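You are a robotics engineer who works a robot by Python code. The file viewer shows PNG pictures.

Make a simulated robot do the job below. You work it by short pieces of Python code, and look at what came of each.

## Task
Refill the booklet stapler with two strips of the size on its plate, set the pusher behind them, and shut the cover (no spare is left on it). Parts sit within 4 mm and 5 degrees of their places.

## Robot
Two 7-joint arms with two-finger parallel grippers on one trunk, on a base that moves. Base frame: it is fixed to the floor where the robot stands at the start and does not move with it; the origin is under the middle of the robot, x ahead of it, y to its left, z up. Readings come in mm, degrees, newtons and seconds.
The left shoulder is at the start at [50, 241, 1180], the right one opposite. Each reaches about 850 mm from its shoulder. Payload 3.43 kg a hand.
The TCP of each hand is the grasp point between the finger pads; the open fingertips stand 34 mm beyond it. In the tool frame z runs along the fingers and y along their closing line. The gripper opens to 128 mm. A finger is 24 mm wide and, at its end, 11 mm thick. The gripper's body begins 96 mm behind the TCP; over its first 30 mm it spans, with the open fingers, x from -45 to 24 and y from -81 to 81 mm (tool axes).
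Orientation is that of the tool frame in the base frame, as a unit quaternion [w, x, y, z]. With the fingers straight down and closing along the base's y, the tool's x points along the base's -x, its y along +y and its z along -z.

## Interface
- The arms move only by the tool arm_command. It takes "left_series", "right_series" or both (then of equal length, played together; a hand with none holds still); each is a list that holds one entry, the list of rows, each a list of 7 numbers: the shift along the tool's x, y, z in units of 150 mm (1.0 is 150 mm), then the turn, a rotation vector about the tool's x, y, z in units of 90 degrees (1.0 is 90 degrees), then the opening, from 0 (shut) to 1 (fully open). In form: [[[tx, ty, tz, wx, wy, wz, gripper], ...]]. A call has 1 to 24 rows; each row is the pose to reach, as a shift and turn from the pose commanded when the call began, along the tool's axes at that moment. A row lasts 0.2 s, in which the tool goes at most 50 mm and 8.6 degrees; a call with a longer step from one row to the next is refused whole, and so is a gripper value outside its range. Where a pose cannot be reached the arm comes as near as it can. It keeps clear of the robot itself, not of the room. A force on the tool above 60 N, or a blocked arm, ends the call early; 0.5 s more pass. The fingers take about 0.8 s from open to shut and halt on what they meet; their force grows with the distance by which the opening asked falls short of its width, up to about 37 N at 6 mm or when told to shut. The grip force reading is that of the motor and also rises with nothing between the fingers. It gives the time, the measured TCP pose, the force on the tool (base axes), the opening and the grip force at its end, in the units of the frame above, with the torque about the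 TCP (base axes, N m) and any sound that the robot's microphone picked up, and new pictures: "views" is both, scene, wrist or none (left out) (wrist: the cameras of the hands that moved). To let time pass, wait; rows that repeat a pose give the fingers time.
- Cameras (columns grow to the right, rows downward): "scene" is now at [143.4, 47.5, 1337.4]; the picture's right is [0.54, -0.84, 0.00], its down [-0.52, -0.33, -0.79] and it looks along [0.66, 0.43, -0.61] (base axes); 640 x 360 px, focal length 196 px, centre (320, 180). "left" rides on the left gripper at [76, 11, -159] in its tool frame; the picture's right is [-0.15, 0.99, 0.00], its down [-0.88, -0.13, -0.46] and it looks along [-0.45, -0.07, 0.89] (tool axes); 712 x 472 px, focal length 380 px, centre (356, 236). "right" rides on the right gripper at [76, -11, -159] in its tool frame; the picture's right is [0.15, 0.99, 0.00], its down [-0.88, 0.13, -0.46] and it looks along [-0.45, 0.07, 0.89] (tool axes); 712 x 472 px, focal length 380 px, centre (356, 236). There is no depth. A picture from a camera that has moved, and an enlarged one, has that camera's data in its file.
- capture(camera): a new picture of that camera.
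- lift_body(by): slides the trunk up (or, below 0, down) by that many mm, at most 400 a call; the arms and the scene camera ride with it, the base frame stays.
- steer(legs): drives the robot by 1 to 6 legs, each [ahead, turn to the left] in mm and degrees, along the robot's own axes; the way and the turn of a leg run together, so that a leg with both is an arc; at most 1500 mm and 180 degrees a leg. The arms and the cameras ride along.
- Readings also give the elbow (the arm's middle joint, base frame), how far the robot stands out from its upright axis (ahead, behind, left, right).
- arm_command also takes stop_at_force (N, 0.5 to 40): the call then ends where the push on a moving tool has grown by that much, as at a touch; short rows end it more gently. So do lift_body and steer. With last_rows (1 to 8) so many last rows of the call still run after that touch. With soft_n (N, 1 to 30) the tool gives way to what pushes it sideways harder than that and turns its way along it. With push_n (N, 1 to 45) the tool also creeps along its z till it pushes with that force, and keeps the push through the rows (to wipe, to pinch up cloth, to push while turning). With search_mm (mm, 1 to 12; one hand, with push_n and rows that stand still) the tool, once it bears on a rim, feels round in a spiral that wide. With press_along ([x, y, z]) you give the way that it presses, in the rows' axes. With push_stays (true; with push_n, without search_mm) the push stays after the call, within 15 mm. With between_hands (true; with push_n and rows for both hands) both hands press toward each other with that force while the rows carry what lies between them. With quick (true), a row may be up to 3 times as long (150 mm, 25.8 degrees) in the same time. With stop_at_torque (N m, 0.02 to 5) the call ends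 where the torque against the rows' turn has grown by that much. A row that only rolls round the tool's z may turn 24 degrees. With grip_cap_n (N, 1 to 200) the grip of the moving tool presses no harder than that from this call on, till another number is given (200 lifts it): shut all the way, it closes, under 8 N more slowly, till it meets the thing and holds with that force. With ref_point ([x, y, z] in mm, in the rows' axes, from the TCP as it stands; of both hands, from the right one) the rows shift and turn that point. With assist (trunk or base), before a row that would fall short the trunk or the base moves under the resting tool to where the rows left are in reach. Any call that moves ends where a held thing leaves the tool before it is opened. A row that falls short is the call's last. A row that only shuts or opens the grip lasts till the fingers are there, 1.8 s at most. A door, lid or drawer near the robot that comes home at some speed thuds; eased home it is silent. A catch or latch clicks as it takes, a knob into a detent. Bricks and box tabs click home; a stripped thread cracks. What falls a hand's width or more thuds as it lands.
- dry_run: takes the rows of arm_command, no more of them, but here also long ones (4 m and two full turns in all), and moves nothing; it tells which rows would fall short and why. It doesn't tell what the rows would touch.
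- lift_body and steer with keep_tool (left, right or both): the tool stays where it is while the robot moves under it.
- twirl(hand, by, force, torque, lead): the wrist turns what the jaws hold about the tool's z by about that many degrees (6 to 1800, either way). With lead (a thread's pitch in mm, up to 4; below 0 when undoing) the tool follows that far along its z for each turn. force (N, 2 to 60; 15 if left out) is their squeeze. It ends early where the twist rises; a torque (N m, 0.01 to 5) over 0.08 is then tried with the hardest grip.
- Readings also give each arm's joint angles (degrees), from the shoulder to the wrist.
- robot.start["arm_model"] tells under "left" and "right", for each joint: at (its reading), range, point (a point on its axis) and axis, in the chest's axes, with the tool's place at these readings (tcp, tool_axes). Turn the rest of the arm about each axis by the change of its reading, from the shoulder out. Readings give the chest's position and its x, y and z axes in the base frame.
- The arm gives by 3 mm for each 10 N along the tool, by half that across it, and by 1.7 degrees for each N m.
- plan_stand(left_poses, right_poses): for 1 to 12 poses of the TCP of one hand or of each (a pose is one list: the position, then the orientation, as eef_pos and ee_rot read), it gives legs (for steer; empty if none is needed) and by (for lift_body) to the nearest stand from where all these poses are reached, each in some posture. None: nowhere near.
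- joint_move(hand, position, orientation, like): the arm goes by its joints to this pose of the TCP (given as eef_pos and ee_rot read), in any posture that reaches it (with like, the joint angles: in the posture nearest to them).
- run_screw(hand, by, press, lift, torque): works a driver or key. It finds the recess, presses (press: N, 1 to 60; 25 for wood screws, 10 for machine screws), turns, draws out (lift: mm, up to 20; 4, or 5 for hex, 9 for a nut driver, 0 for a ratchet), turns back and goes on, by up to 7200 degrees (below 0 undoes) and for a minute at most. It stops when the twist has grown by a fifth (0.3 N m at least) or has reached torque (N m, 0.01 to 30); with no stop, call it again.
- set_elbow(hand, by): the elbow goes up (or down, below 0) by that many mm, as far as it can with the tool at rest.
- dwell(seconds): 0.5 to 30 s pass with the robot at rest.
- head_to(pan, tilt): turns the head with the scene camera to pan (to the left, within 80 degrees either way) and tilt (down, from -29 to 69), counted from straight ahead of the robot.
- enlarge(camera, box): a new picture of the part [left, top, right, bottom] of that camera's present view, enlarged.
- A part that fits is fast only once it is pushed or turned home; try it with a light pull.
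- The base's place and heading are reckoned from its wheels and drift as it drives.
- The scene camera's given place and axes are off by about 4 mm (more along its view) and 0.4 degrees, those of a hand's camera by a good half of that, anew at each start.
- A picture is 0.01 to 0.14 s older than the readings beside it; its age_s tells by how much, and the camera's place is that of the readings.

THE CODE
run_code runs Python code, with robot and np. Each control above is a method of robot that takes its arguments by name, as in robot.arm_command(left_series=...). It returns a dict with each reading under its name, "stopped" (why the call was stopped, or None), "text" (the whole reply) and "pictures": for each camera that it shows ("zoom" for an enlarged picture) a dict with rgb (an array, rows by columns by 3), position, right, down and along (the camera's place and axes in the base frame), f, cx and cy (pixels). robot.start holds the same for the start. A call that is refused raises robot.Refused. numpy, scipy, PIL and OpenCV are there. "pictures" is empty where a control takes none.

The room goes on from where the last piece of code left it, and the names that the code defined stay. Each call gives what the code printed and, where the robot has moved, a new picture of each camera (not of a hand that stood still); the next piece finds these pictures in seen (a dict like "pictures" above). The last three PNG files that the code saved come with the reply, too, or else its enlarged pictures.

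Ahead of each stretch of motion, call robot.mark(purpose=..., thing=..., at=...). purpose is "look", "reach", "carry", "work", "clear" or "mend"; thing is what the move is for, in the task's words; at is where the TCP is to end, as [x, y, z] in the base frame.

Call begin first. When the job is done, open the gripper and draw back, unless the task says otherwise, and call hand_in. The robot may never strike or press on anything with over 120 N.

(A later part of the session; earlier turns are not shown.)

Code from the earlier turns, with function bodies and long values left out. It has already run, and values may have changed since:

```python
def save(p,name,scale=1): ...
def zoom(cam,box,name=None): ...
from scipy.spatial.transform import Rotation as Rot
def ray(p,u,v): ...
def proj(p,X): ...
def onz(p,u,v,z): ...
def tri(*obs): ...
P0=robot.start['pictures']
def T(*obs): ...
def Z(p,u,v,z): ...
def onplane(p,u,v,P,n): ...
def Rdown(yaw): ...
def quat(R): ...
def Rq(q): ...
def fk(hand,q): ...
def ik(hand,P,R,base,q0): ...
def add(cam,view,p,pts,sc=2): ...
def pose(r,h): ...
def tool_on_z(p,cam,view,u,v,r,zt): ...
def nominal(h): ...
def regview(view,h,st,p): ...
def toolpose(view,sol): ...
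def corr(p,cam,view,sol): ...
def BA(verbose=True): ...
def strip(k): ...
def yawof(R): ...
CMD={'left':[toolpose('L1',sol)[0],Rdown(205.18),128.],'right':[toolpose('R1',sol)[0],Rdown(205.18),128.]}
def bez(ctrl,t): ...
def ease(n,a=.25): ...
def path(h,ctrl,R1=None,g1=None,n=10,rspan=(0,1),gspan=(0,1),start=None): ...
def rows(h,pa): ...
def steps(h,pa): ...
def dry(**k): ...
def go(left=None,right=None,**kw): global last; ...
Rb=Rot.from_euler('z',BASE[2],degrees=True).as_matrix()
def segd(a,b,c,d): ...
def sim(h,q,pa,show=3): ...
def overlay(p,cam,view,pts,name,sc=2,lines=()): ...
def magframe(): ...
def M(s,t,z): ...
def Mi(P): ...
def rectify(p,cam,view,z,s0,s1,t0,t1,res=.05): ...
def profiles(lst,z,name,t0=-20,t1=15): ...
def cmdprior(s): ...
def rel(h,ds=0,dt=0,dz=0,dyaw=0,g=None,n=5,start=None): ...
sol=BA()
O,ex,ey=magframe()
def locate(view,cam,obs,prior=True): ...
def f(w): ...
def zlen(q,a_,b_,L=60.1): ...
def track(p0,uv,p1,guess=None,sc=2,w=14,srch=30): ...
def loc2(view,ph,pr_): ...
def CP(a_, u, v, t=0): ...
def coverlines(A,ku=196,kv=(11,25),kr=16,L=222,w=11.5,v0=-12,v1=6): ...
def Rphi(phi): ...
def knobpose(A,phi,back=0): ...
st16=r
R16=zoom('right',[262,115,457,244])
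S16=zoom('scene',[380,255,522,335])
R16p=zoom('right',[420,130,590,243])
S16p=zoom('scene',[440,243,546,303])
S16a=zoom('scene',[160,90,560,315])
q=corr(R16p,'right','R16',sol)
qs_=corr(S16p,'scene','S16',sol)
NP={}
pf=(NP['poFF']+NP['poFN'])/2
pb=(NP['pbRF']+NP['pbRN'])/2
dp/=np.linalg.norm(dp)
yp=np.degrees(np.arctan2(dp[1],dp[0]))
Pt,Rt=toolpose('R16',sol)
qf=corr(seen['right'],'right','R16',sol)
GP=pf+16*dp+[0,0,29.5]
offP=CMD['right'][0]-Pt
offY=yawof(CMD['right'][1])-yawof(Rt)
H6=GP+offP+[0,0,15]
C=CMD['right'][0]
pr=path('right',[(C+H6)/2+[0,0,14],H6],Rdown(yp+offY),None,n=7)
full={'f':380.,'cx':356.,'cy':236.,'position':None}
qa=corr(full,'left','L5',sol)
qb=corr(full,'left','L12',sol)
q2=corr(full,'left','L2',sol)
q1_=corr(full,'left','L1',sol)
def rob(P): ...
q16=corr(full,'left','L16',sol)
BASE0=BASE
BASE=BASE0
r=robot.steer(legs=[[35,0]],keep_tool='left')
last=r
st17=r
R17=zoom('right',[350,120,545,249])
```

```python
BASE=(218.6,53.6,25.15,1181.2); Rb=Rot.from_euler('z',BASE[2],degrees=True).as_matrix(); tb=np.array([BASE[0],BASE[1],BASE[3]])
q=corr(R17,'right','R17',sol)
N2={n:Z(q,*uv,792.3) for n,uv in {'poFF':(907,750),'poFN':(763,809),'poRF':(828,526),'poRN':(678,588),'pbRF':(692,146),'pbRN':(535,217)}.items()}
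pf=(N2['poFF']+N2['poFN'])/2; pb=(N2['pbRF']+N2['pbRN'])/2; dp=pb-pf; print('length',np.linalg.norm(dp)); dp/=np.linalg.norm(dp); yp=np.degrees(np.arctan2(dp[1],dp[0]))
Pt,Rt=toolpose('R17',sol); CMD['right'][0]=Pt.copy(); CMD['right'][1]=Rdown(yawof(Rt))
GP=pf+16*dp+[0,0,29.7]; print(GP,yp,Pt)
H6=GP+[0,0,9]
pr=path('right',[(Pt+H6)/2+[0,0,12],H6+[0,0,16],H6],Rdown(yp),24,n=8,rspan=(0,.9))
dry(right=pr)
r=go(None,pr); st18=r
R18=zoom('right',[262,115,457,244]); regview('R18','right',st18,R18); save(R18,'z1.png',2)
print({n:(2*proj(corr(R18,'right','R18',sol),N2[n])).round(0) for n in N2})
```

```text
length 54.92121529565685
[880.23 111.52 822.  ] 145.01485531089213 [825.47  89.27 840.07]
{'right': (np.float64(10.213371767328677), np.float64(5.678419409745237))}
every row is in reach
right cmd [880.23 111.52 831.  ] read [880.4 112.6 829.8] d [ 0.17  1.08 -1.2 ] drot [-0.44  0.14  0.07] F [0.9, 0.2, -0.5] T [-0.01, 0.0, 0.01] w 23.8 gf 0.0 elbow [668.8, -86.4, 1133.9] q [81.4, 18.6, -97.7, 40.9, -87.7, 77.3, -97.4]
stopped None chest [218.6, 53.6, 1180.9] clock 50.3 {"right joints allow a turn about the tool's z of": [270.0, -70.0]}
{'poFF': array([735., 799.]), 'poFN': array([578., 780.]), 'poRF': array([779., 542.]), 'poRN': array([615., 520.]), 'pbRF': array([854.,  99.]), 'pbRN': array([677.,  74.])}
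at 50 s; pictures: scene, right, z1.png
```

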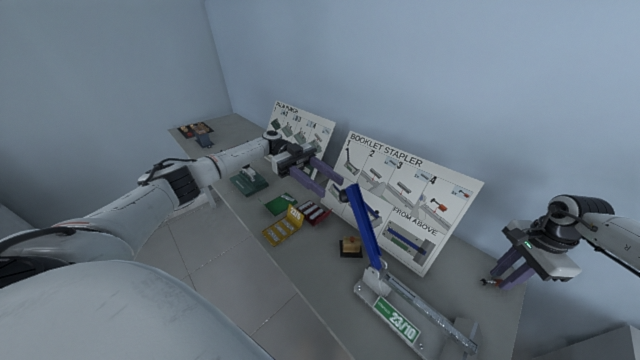

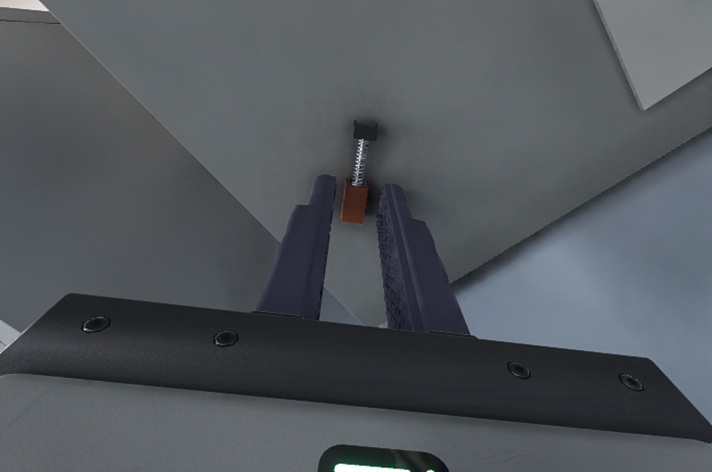

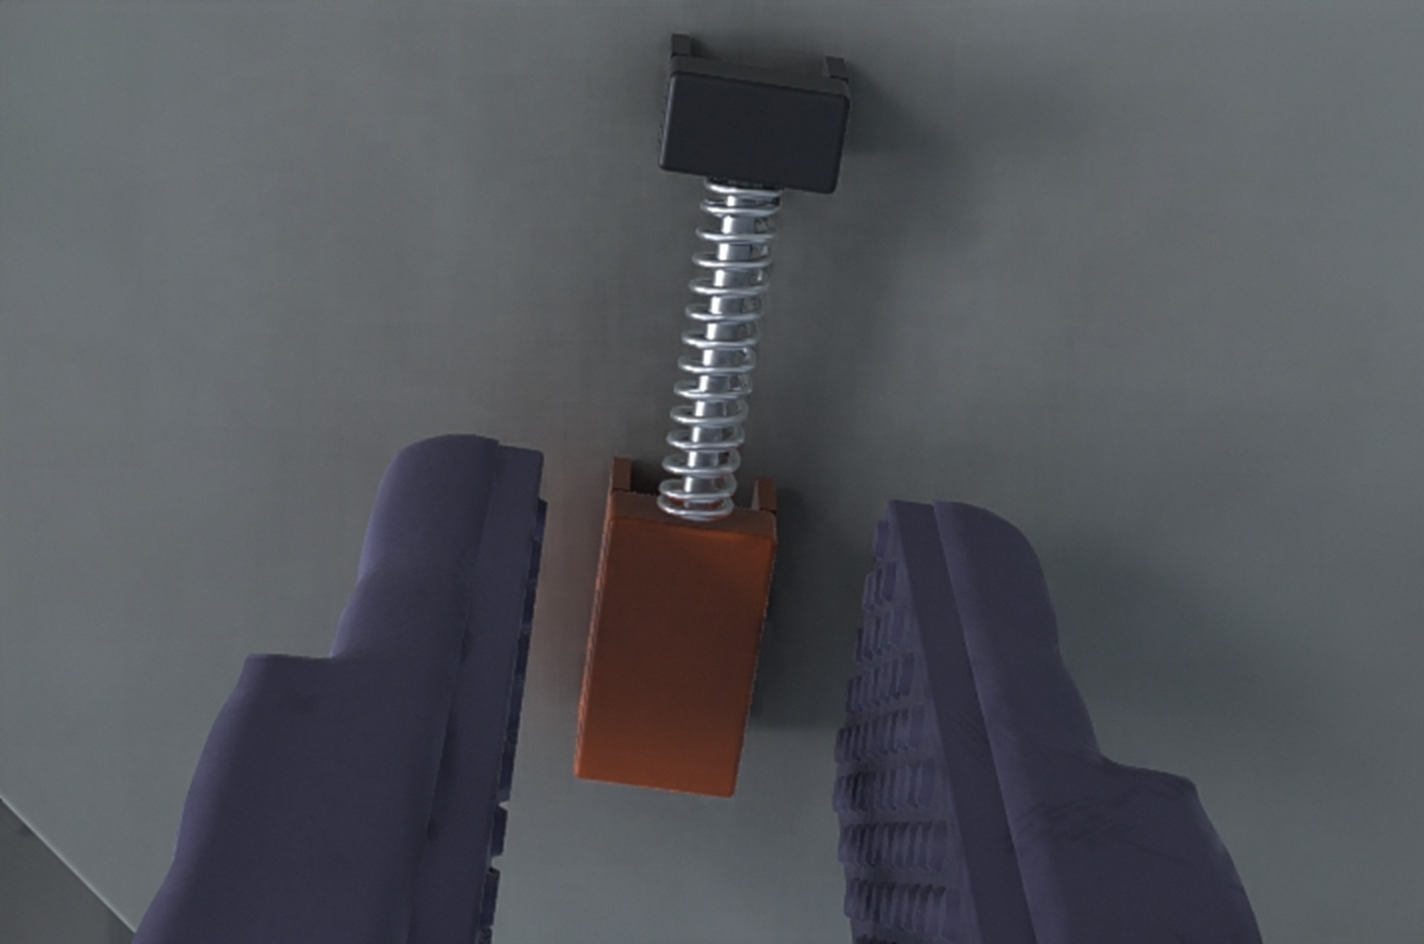

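```python
Pt,Rt=toolpose('R18',sol); print(Pt,yawof(Rt),Rt[:,2]*57.3)
q=corr(R18,'right','R18',sol)
N3={n:Z(q,*uv,792.3) for n,uv in {'poFF':(734,798),'poFN':(574,778),'poRF':(776,540),'poRN':(611,517),'pbRF':(850,96),'pbRN':(671,71)}.items()}
pf=(N3['poFF']+N3['poFN'])/2; pb=(N3['pbRF']+N3['pbRN'])/2; dp=pb-pf; print('length',np.linalg.norm(dp),np.linalg.norm(N3['poFF']-N3['poFN'])); dp/=np.linalg.norm(dp); yp=np.degrees(np.arctan2(dp[1],dp[0]))
GP=pf+16*dp+[0,0,29.7]; print(GP-Pt,yp)
dR=Rot.from_matrix(Rdown(yp)@Rt.T).as_rotvec()*[.7,.7,1]
pa=path('right',[CMD['right'][0]+GP-Pt],Rot.from_rotvec(dR).as_matrix()@CMD['right'][1],None,n=3)
pa+=[[pa[-1][0],pa[-1][1],0]]
r=go(None,pa,grip_cap_n=10); st19=r
RB=[262,115,457,244]
R19=zoom('right',RB); regview('R19','right',st19,R19); save(R19,'z1.png',2)
S19=zoom('scene',[345,260,487,340]); save(S19,'z2.png',2)
```

```text
[880.79 112.12 830.17] 145.06207135181018 [ -0.08  -0.39 -57.3 ]
length 54.95312065527272 12.722446034737212
[-0.79 -0.74 -8.17] 145.1923291818979
right cmd [879.44 110.78 822.83] read [879.1 110.  823.4] d [-0.34 -0.78  0.57] drot [-0.23 -0.2  -0.17] F [0.1, 0.0, 0.7] T [-0.03, 0.02, 0.01] w 12.3 gf 10.6 elbow [667.6, -93.5, 1127.6] q [80.7, 19.5, -97.8, 42.2, -88.0, 76.0, -96.7]
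stopped None chest [218.5, 53.8, 1180.9] clock 52.5 {"right joints allow a turn about the tool's z of": [270.0, -70.0]}
at 53 s; pictures: scene, right, z1.png, z2.png
```

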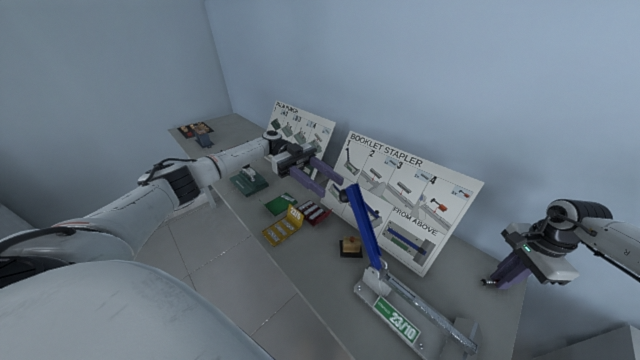

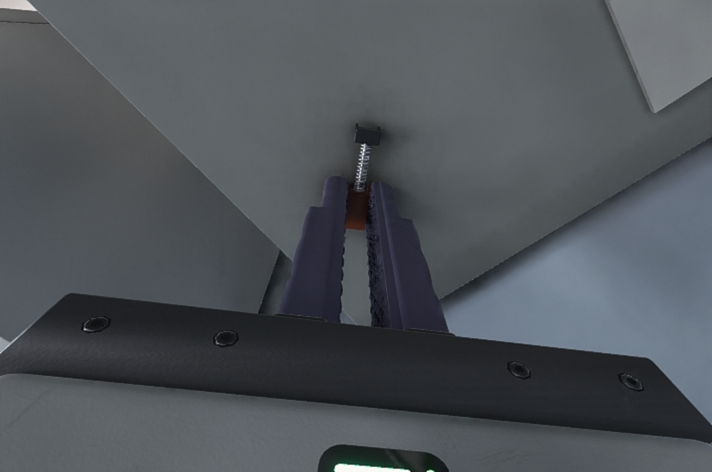

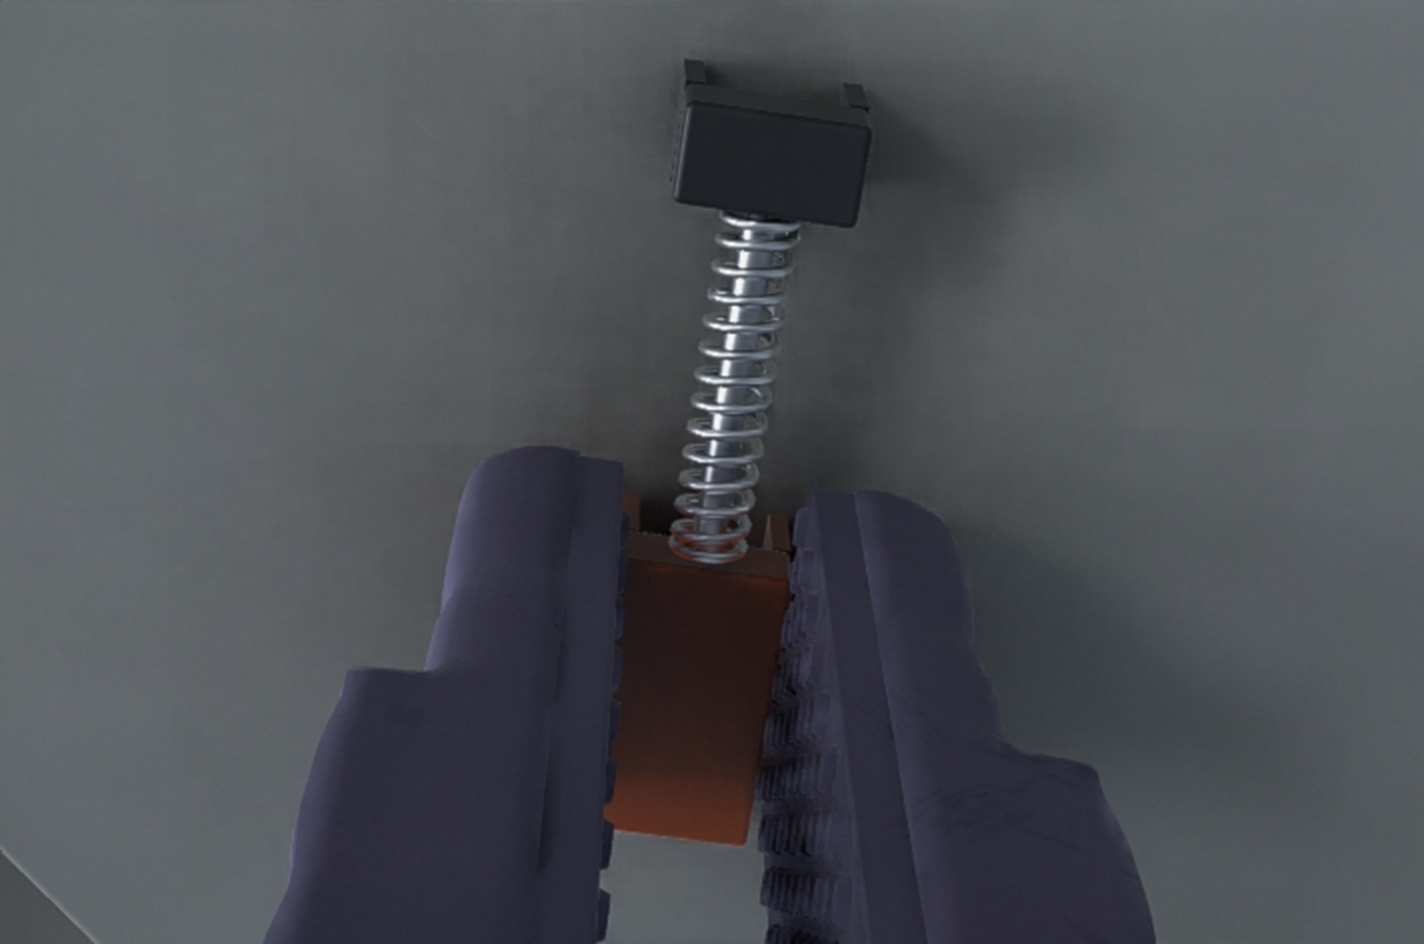

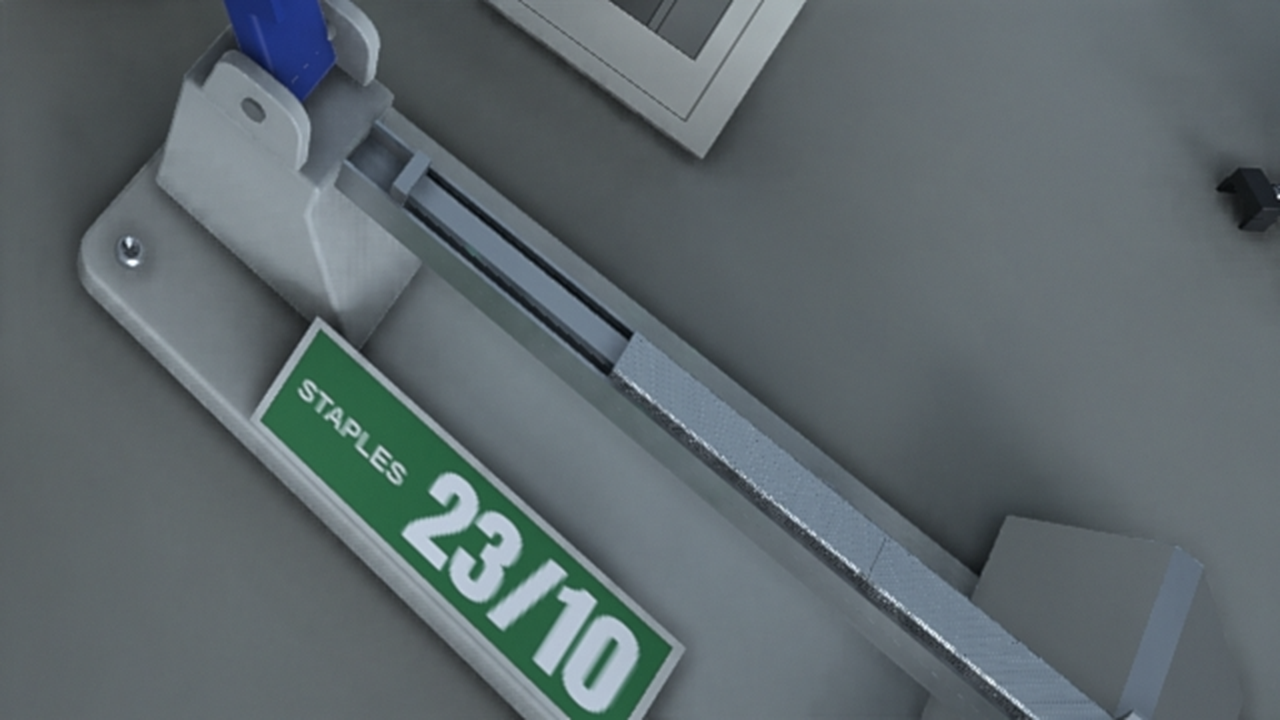

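```python
q=corr(R19,'right','tool',sol)
zt_=zlen(q,(747,845),(871,129),54.95); print('top z',zt_)
hp={n:onz(q,u/2,v/2,zt_) for n,(u,v) in {'poFF':(747,845),'poRF':(791,584),'pbRF':(871,129),'pbRN':(686,101)}.items()}; print(hp)
locate('S19','scene',[(S19,{'plRU':(318,316),'plFU':(685,649),'plRL':(251,417),'scrRN':(129,248),'pin':(253,110),'postFF':(432,159)},2)])
qs_=corr(S19,'scene','S19',sol); print('strip rear',Mi(Z(qs_,637,331,858.7)))
H7=M(123.6-hp['poFF'][0],0,908); C=CMD['right'][0]
R7=Rot.from_euler('z',101.78-yawof(CMD['right'][1]),degrees=True).as_matrix()@Rot.concatenate([Rot.from_matrix(CMD['right'][1]),Rot.from_matrix(Rdown(yawof(CMD['right'][1])))]).mean().as_matrix()
pr=path('right',[C+[0,0,90],M(-20,200,950),M(20,40,950),H7+[0,0,60],H7],R7,None,n=16,rspan=(.1,.85))
for P,R,g in pr: print(Mi(P).round(0),Mi(P+R@[110,-11,-150]).round(0))
dry(right=pr); print(sim('right',last['right_joint angles'],pr,5))
```

```text
top z 31.296793993417626
{'poFF': array([-16.36,   6.59,  31.3 ]), 'poRF': array([ 5.25,  6.52, 31.3 ]), 'pbRF': array([38.59,  6.63, 31.3 ]), 'pbRN': array([38.64, -6.1 , 31.3 ])}
S19 [ 0.11  0.18 -0.15 -0.01 -0.05  0.09] res [-0.1 -0.   0.3 -0.6 -0.4  0.6  1.  -0.2 -0.3  0.4 -0.4 -0.2]
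strip rear [122.05   5.94 858.7 ]
[-20. 247. 830.] [ 52. 163. 980.]
[-20. 245. 845.] [ 52. 162. 995.]
[-19. 240. 867.] [  54.  157. 1017.]
[-17. 226. 893.] [  62.  149. 1043.]
[-11. 203. 912.] [  74.  133. 1062.]
[ -3. 178. 925.] [  87.  114. 1075.]
[  8. 151. 935.] [ 102.   95. 1085.]
[ 21. 125. 941.] [ 120.   76. 1091.]
[ 36.  99. 945.] [ 138.   58. 1095.]
[ 53.  75. 948.] [ 158.   42. 1098.]
[ 72.  52. 948.] [ 180.   27. 1098.]
[ 93.  31. 946.] [ 203.   15. 1096.]
[116.  13. 940.] [ 226.    1. 1090.]
[133.   3. 928.] [ 243.   -8. 1078.]
[139.   0. 915.] [ 249.  -11. 1065.]
[140.  -0. 908.] [ 250.  -11. 1058.]
{'right': (np.float64(30.055465595139612), np.float64(4.461515462327248))}
every row is in reach
   [879. 111. 830.] [ 81.  20. -98.  42. -88.  77. -97.] 0.0 [ 669.  -95. 1133.] 373
   [809. 113. 925.] [ 92.  31. -97.  74. -87.  85. -63.] 0.0 [ 677. -157. 1187.] 358
   [670. 161. 948.] [ 95.  28. -96.  98. -86.  86. -14.] 0.0 [ 676. -140. 1205.] 261
   [605. 217. 908.] [ 92.  16. -99.  97. -90.  82.   5.] 0.0 [ 669.  -74. 1187.] 177
(array([ 91.57,  15.9 , -98.51,  97.22, -89.64,  81.76,   4.56]), np.float64(177.34495130713748))
at 53 s; pictures: scene
```

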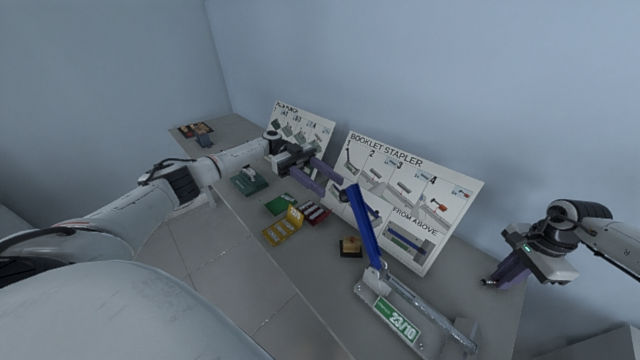

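```python
robot.mark(purpose='carry',thing='pusher',at=(H7-[0,0,15]).tolist())
r=go(None,pr); st20=r
R20=zoom('right',RB); regview('R20','right',st20,R20); save(R20,'z1.png',2)
RW=[270,20,480,159]
R20r=zoom('right',RW); save(R20r,'z2.png',2)
SB=[350,258,456,318]
S20=zoom('scene',SB); save(S20,'z3.png',2)
```

```text
right cmd [605.3  216.84 908.  ] read [605.7 216.9 906. ] d [ 0.4   0.06 -2.  ] drot [-0.08  0.11  0.15] F [-0.3, 0.1, 0.9] T [-0.01, 0.01, 0.0] w 12.2 gf 10.3 elbow [669.9, -73.2, 1185.2] q [90.9, 16.0, -98.2, 97.3, -90.1, 82.0, 4.4]
stopped None chest [219.4, 54.9, 1181.8] clock 56.1 {"right joints allow a turn about the tool's z of": [170.0, -170.0]}
at 56 s; pictures: scene, right, z1.png, z2.png, z3.png
```

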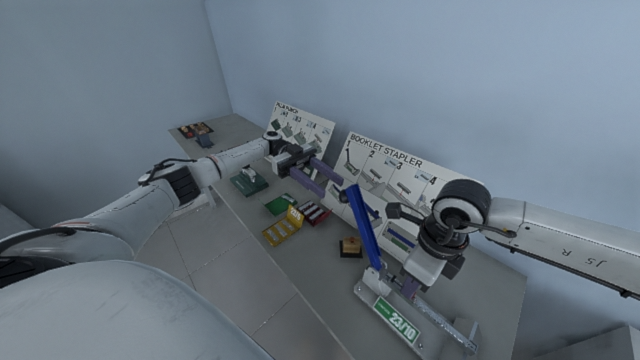

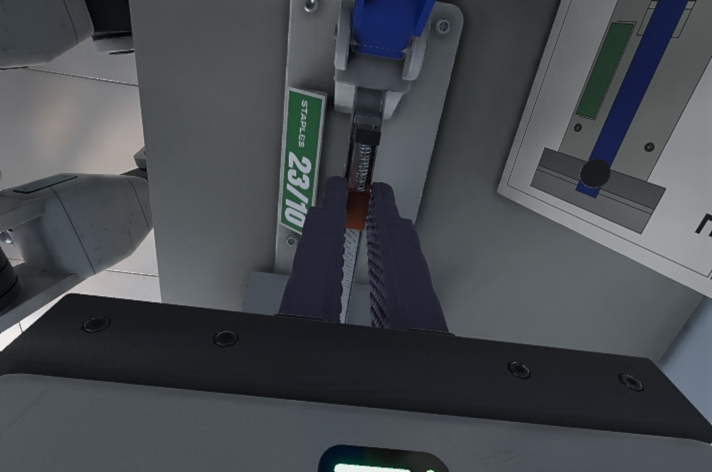

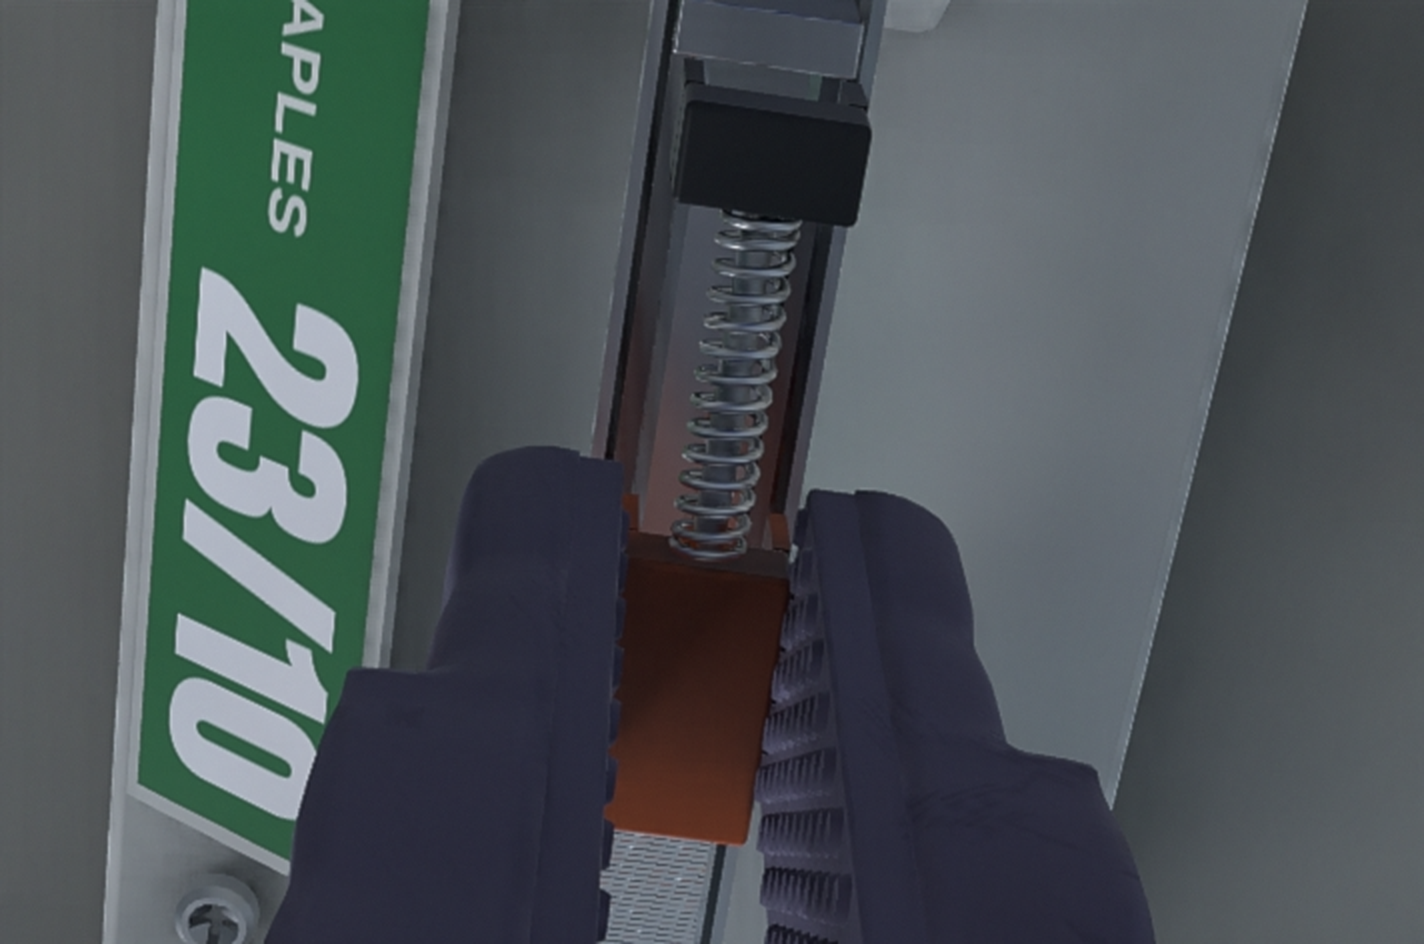

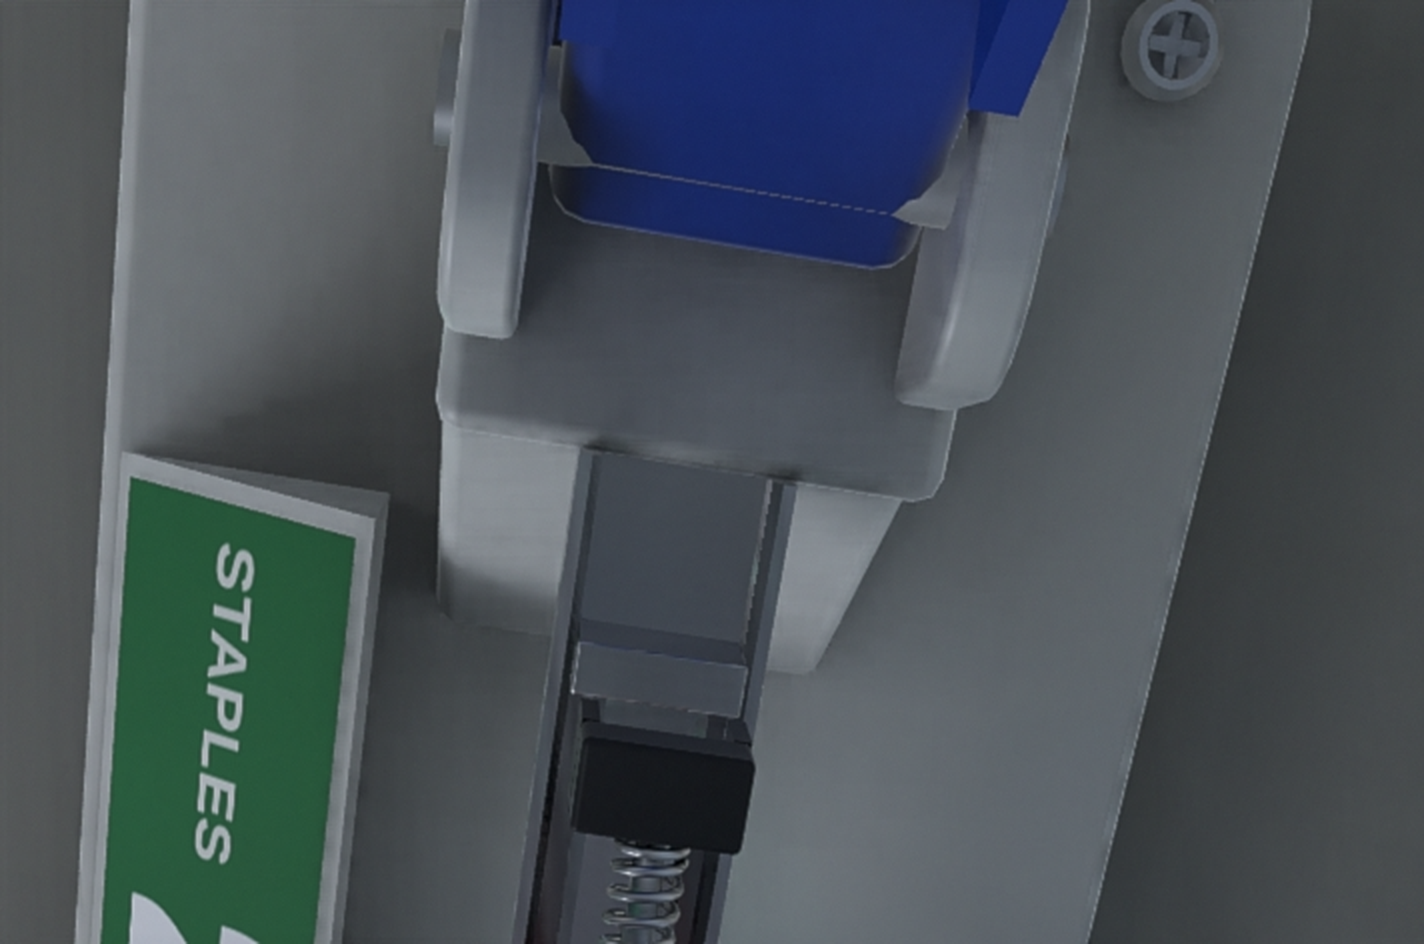

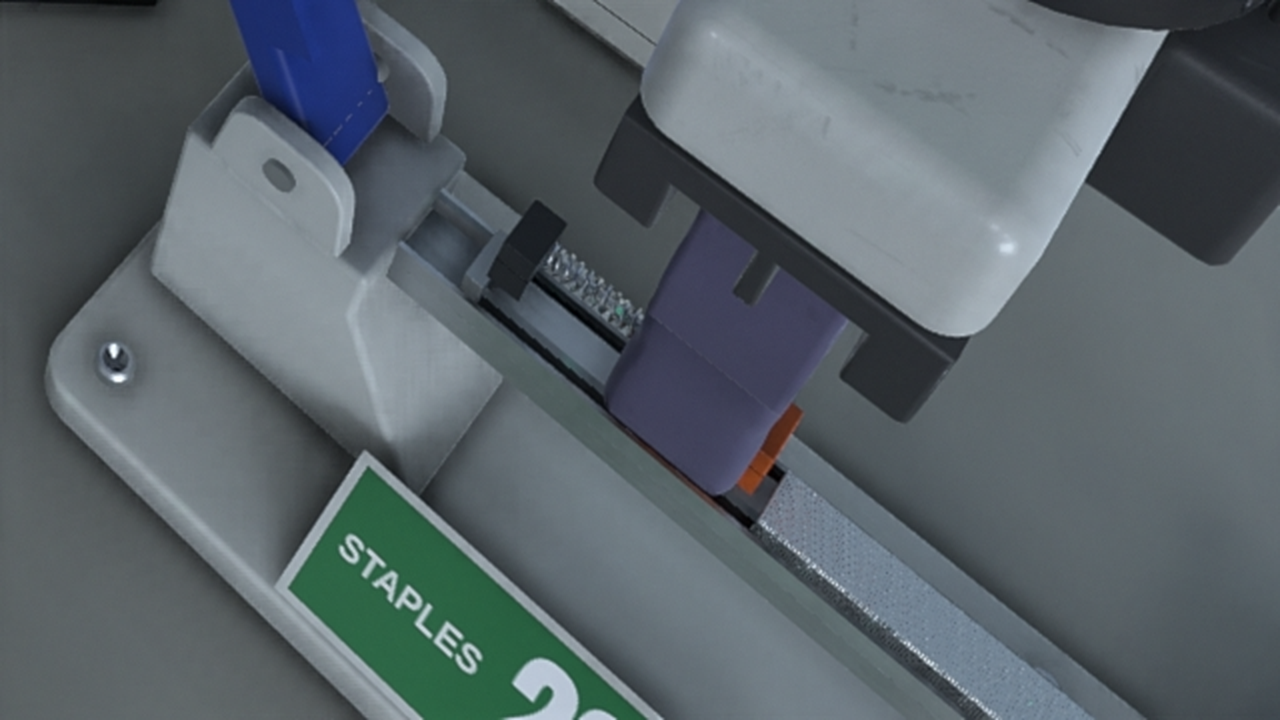

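```python
A20={'scrFN':(212,921),'plFL':(128,794),'postRN':(680,4),'postRF':(862,25)}; B20={'scrRF':(1178,45),'plRL':(123,452),'plRU':(375,519)}
P,R=locate('R20','right',[(R20,A20,2),(R20r,B20,2)])
D20={'plRU':(364,450),'plRL':(275,586),'scrRN':(115,358),'pin':(279,175)}
locate('S20','scene',[(S20,D20,2)])
qs_=corr(S20,'scene','S20',sol); q=corr(R20,'right','R20',sol)
h3={}
for n,a_,b_ in[('poFF',(803,411),(747,845)),('pbRF',(537,199),(871,127)),('pbRN',(505,245),(686,100)),('pbRNb',(487,275),(686,59))]:
    Xp,e=T((qs_,*a_),(q,*b_)); h3[n]=R.T@(Xp-P); print(n,Mi(Xp),e,h3[n])
print('post front',Mi(Z(q,672,53,860)),Mi(Z(q,856,78,860)),'strip rear',Mi(Z(qs_,790,470,858.7)),'front leg',Mi(onplane(qs_,751/2,495/2,M(0,-6,0),ey)))
profiles([(R20r,'right','R20',188,194),(R20,'right','R20',158,164),(R20,'right','R20',146,150)],855.3,'z1.png',-15,15)
```

```text
R20 [ 0.06  1.61  0.   -0.19  0.01  0.03] res [ 0.8  1.3 -0.1 -0.7  0.8 -2.3 -0.4  1.4 -0.2  0.6 -0.6 -0.4 -0.3  0.2]
tool [141.17   0.62 906.75] yaw 101.95 tilt s,t -0.19 -0.06 cmd [139.96  -0.   908.  ] 101.78
S20 [ 0.04  0.15 -0.23  0.01 -0.05  0.04] res [ 0.4 -0.4 -0.1 -0.4  0.6  0.2 -0.7  0.6]
poFF [125.25   7.06 876.31] [0.15 0.15] [-15.84   6.41  30.49]
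pbRF [179.94   6.99 876.31] [0.08 0.08] [38.84  6.55 30.31]
pbRN [179.69  -5.61 875.89] [0.18 0.18] [38.65 -6.04 30.74]
pbRNb [180.12  -5.74 863.01] [0.01 0.01] [39.12 -6.16 43.62]
post front [179.81  -6.72 860.  ] [180.02   6.81 860.  ] strip rear [121.91   5.97 858.7 ] front leg [125.06  -6.   862.92]
R20 cam [ 218.52  -11.37 1066.72] tan -0.053783531513056856
R20 cam [ 218.52  -11.37 1066.72] tan -0.053783531513056856
R20 cam [ 218.52  -11.37 1066.72] tan -0.053783531513056856
at 56 s; pictures: z1.png
```

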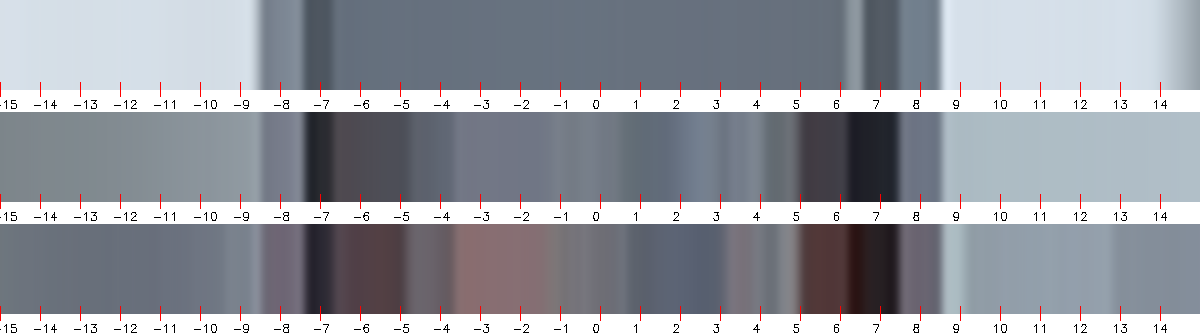

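```python
C=CMD['right'][0]; d=-1.6*ex-.6*ey
pa=path('right',[C+d+[0,0,-.3],C+d+[0,0,-1],C+d+[0,0,-6.0]],Rot.from_euler('z',-.08,degrees=True).as_matrix()@CMD['right'][1],n=6)
r=go(None,pa,stop_at_force=4); st21=r
R21=zoom('right',RB); regview('R21','right',st21,R21); save(R21,'z1.png',2)
R21r=zoom('right',RW)
S21=zoom('scene',SB); save(S21,'z3.png',2)
def loc3(view,ph,pr_):
    sol['view'][view]=sol['view']['R20'].copy(); ob=[]
    for p0,p1,D in((R20,ph,A20),(R20r,pr_,dict(B20,postRN=(579,643),postRF=(747,664)))):
        dd={}
        for n,uv in D.items():
            g=proj(corr(p1,'right',view,sol),sol['X'][n])
            if 16<g[1]<456 and 30<uv[1]<914: dd[n]=track(p0,uv,p1,g,srch=16,w=10)
        if dd: ob.append((p1,dd,2))
    print([list(o[1]) for o in ob]); return locate(view,'right',ob)
P,R=loc3('R21',R21,R21r)
for n in h3: print(n,Mi(P+R@h3[n]))
```

```text
right cmd [605.04 215.15 902.  ] read [607.2 215.1 902.3] d [ 2.16 -0.05  0.3 ] drot [-0.17  0.19  0.07] F [0.0, -0.1, 0.1] T [-0.01, 0.0, -0.01] w 12.2 gf 10.8 elbow [671.3, -79.5, 1184.7] q [90.5, 16.4, -98.6, 97.6, -90.7, 81.5, 4.5]
stopped None chest [219.5, 54.9, 1181.8] clock 57.5 {"right joints allow a turn about the tool's z of": [160.0, -170.0]}
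[['plFL'], ['plRL', 'plRU', 'postRN', 'postRF']]
R21 [-0.33  0.73 -0.12  0.13  0.03  0.06] res [ 0.6  0.  -0.4 -0.3 -0.1 -0.3  0.3 -0.1 -0.3  0.5]
tool [138.57   0.27 901.61] yaw 101.89 tilt s,t 0.09 -0.06 cmd [138.36  -0.6  902.  ] 101.7
poFF [122.8    6.7  871.08]
pbRF [177.48   6.68 871.35]
pbRN [177.25  -5.92 870.93]
pbRNb [177.74  -6.05 858.06]
at 58 s; pictures: scene, right, z1.png, z3.png
```

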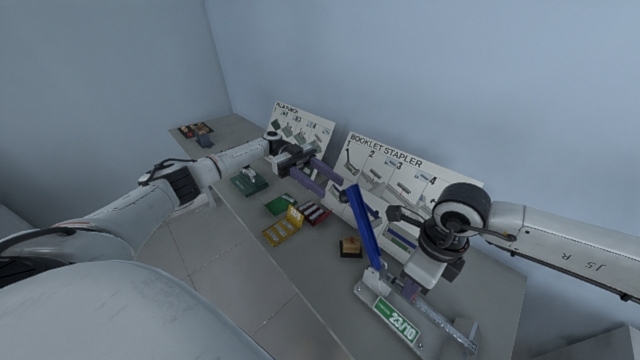

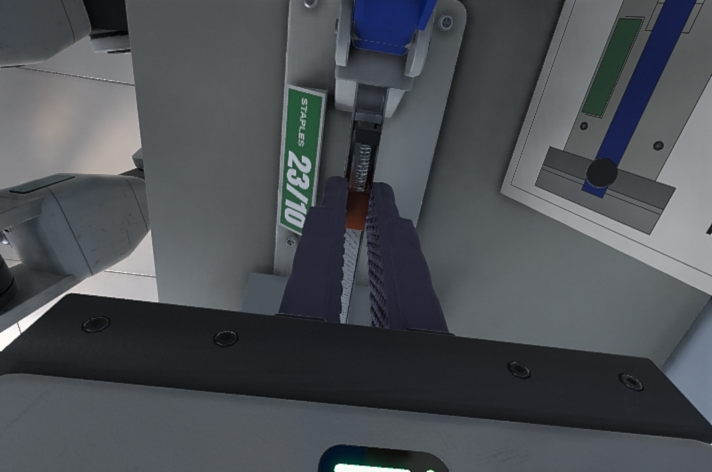

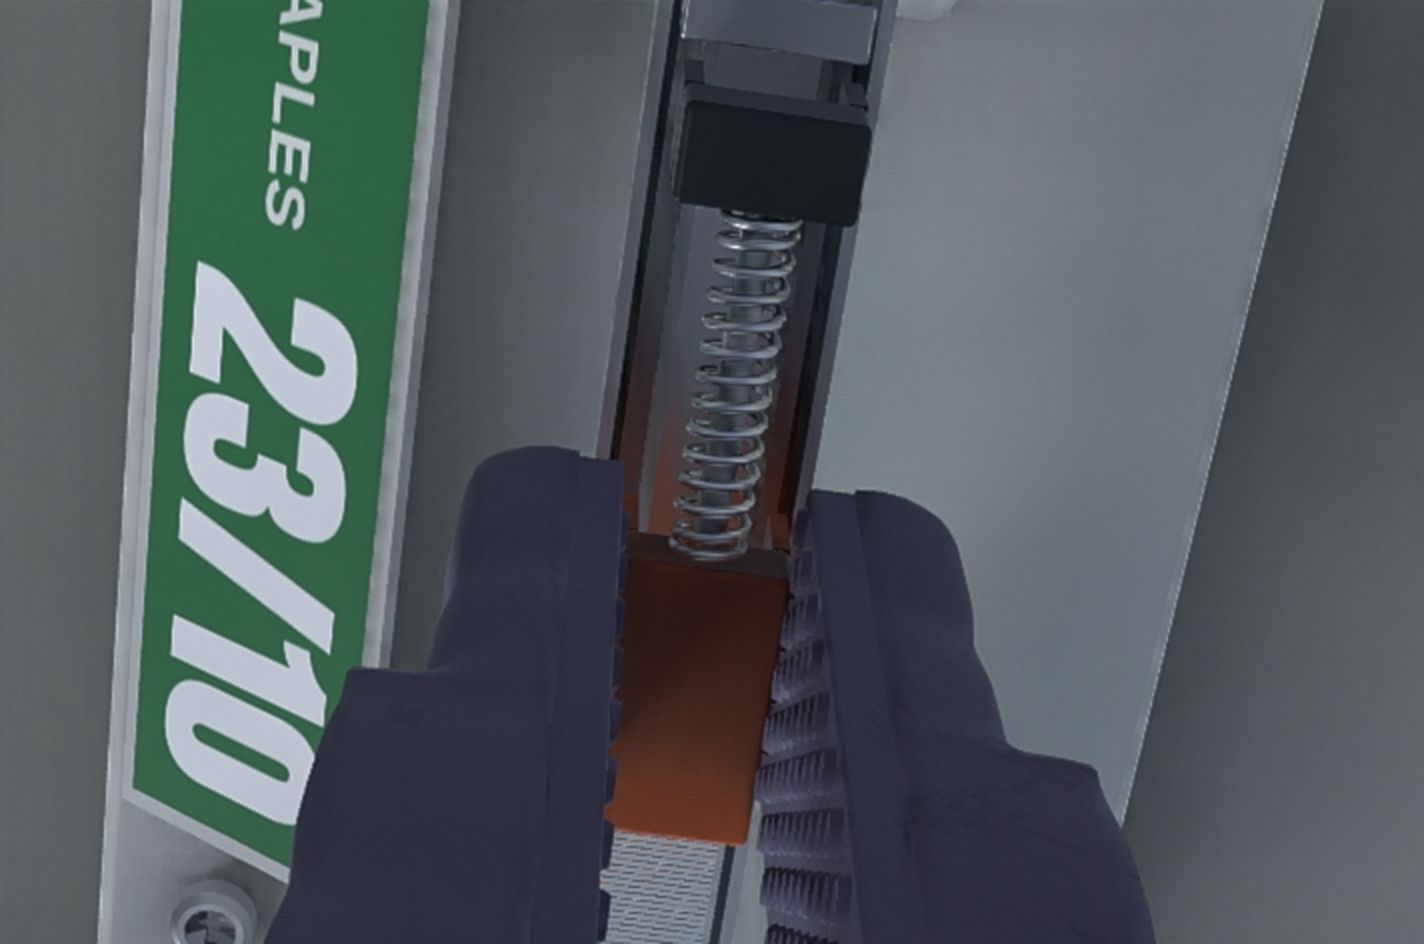

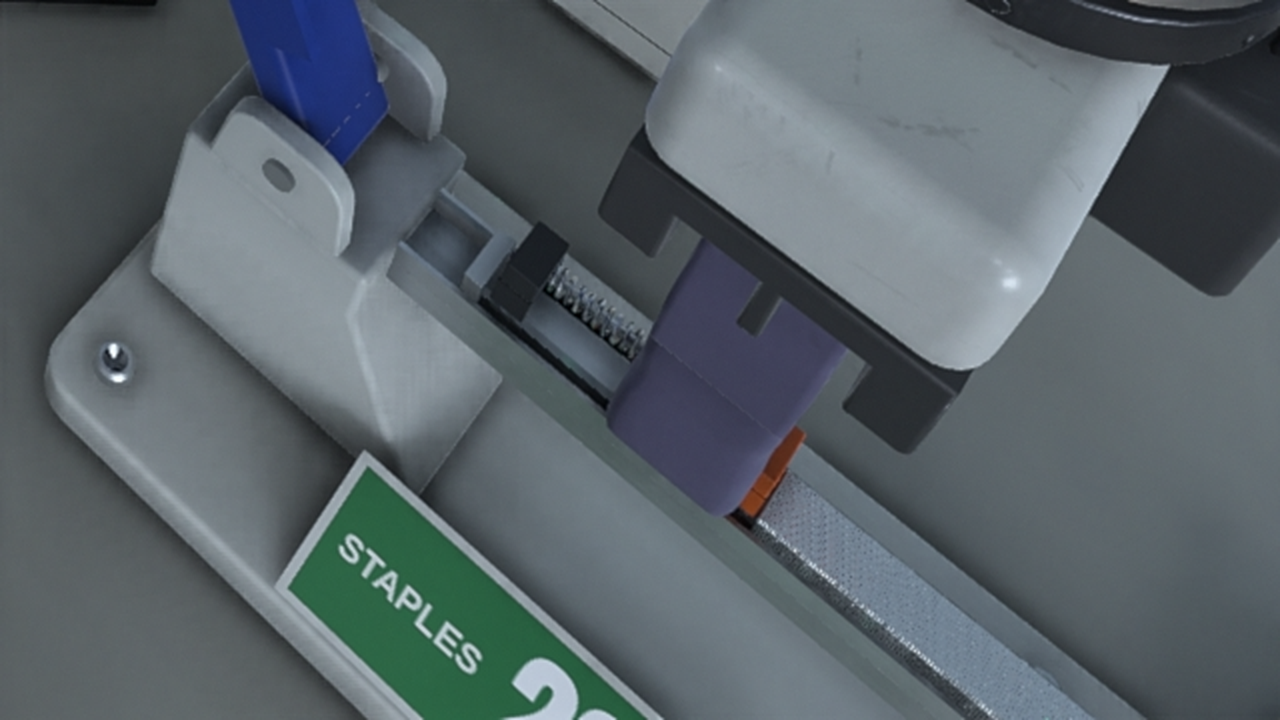

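```python
C=CMD['right'][0]; d=0.2*ex-.33*ey
pa=path('right',[C+d+[0,0,-1],C+d+[0,0,-3],C+d+[0,0,-8.9]],None,n=7)
r=go(None,pa,stop_at_force=4); st22=r
R22=zoom('right',RB); regview('R22','right',st22,R22); save(R22,'z1.png',2)
R22r=zoom('right',RW)
S22=zoom('scene',SB); save(S22,'z3.png',2)
P,R=loc3('R22',R22,R22r)
for n in h3: print(n,Mi(P+R@h3[n]))
```

```text
right cmd [604.68 215.28 893.1 ] read [606.1 215.3 891.9] d [ 1.42  0.02 -1.2 ] drot [-0.01  0.2   0.23] F [-0.8, 0.4, 0.9] T [0.0, -0.03, -0.02] w 12.2 gf 10.8 elbow [670.5, -77.0, 1177.5] q [89.6, 16.2, -99.2, 97.3, -91.6, 80.8, 4.5]
stopped None chest [219.4, 54.8, 1181.8] clock 59.2 {"right joints allow a turn about the tool's z of": [160.0, -170.0]}
[['plFL'], ['plRL', 'plRU', 'postRN', 'postRF']]
R22 [ 0.18  1.17 -0.07  0.01  0.04  0.08] res [ 0.4  0.  -0.3 -0.  -0.5  0.   0.5 -0.5 -0.1  0.3]
tool [139.08   0.08 892.81] yaw 101.92 tilt s,t 0.12 -0.0 cmd [138.56  -0.93 893.1 ] 101.7
poFF [123.33   6.55 862.29]
pbRF [178.01   6.5  862.58]
pbRN [177.77  -6.1  862.15]
pbRNb [178.27  -6.21 849.28]
at 59 s; pictures: scene, right, z1.png, z3.png
```

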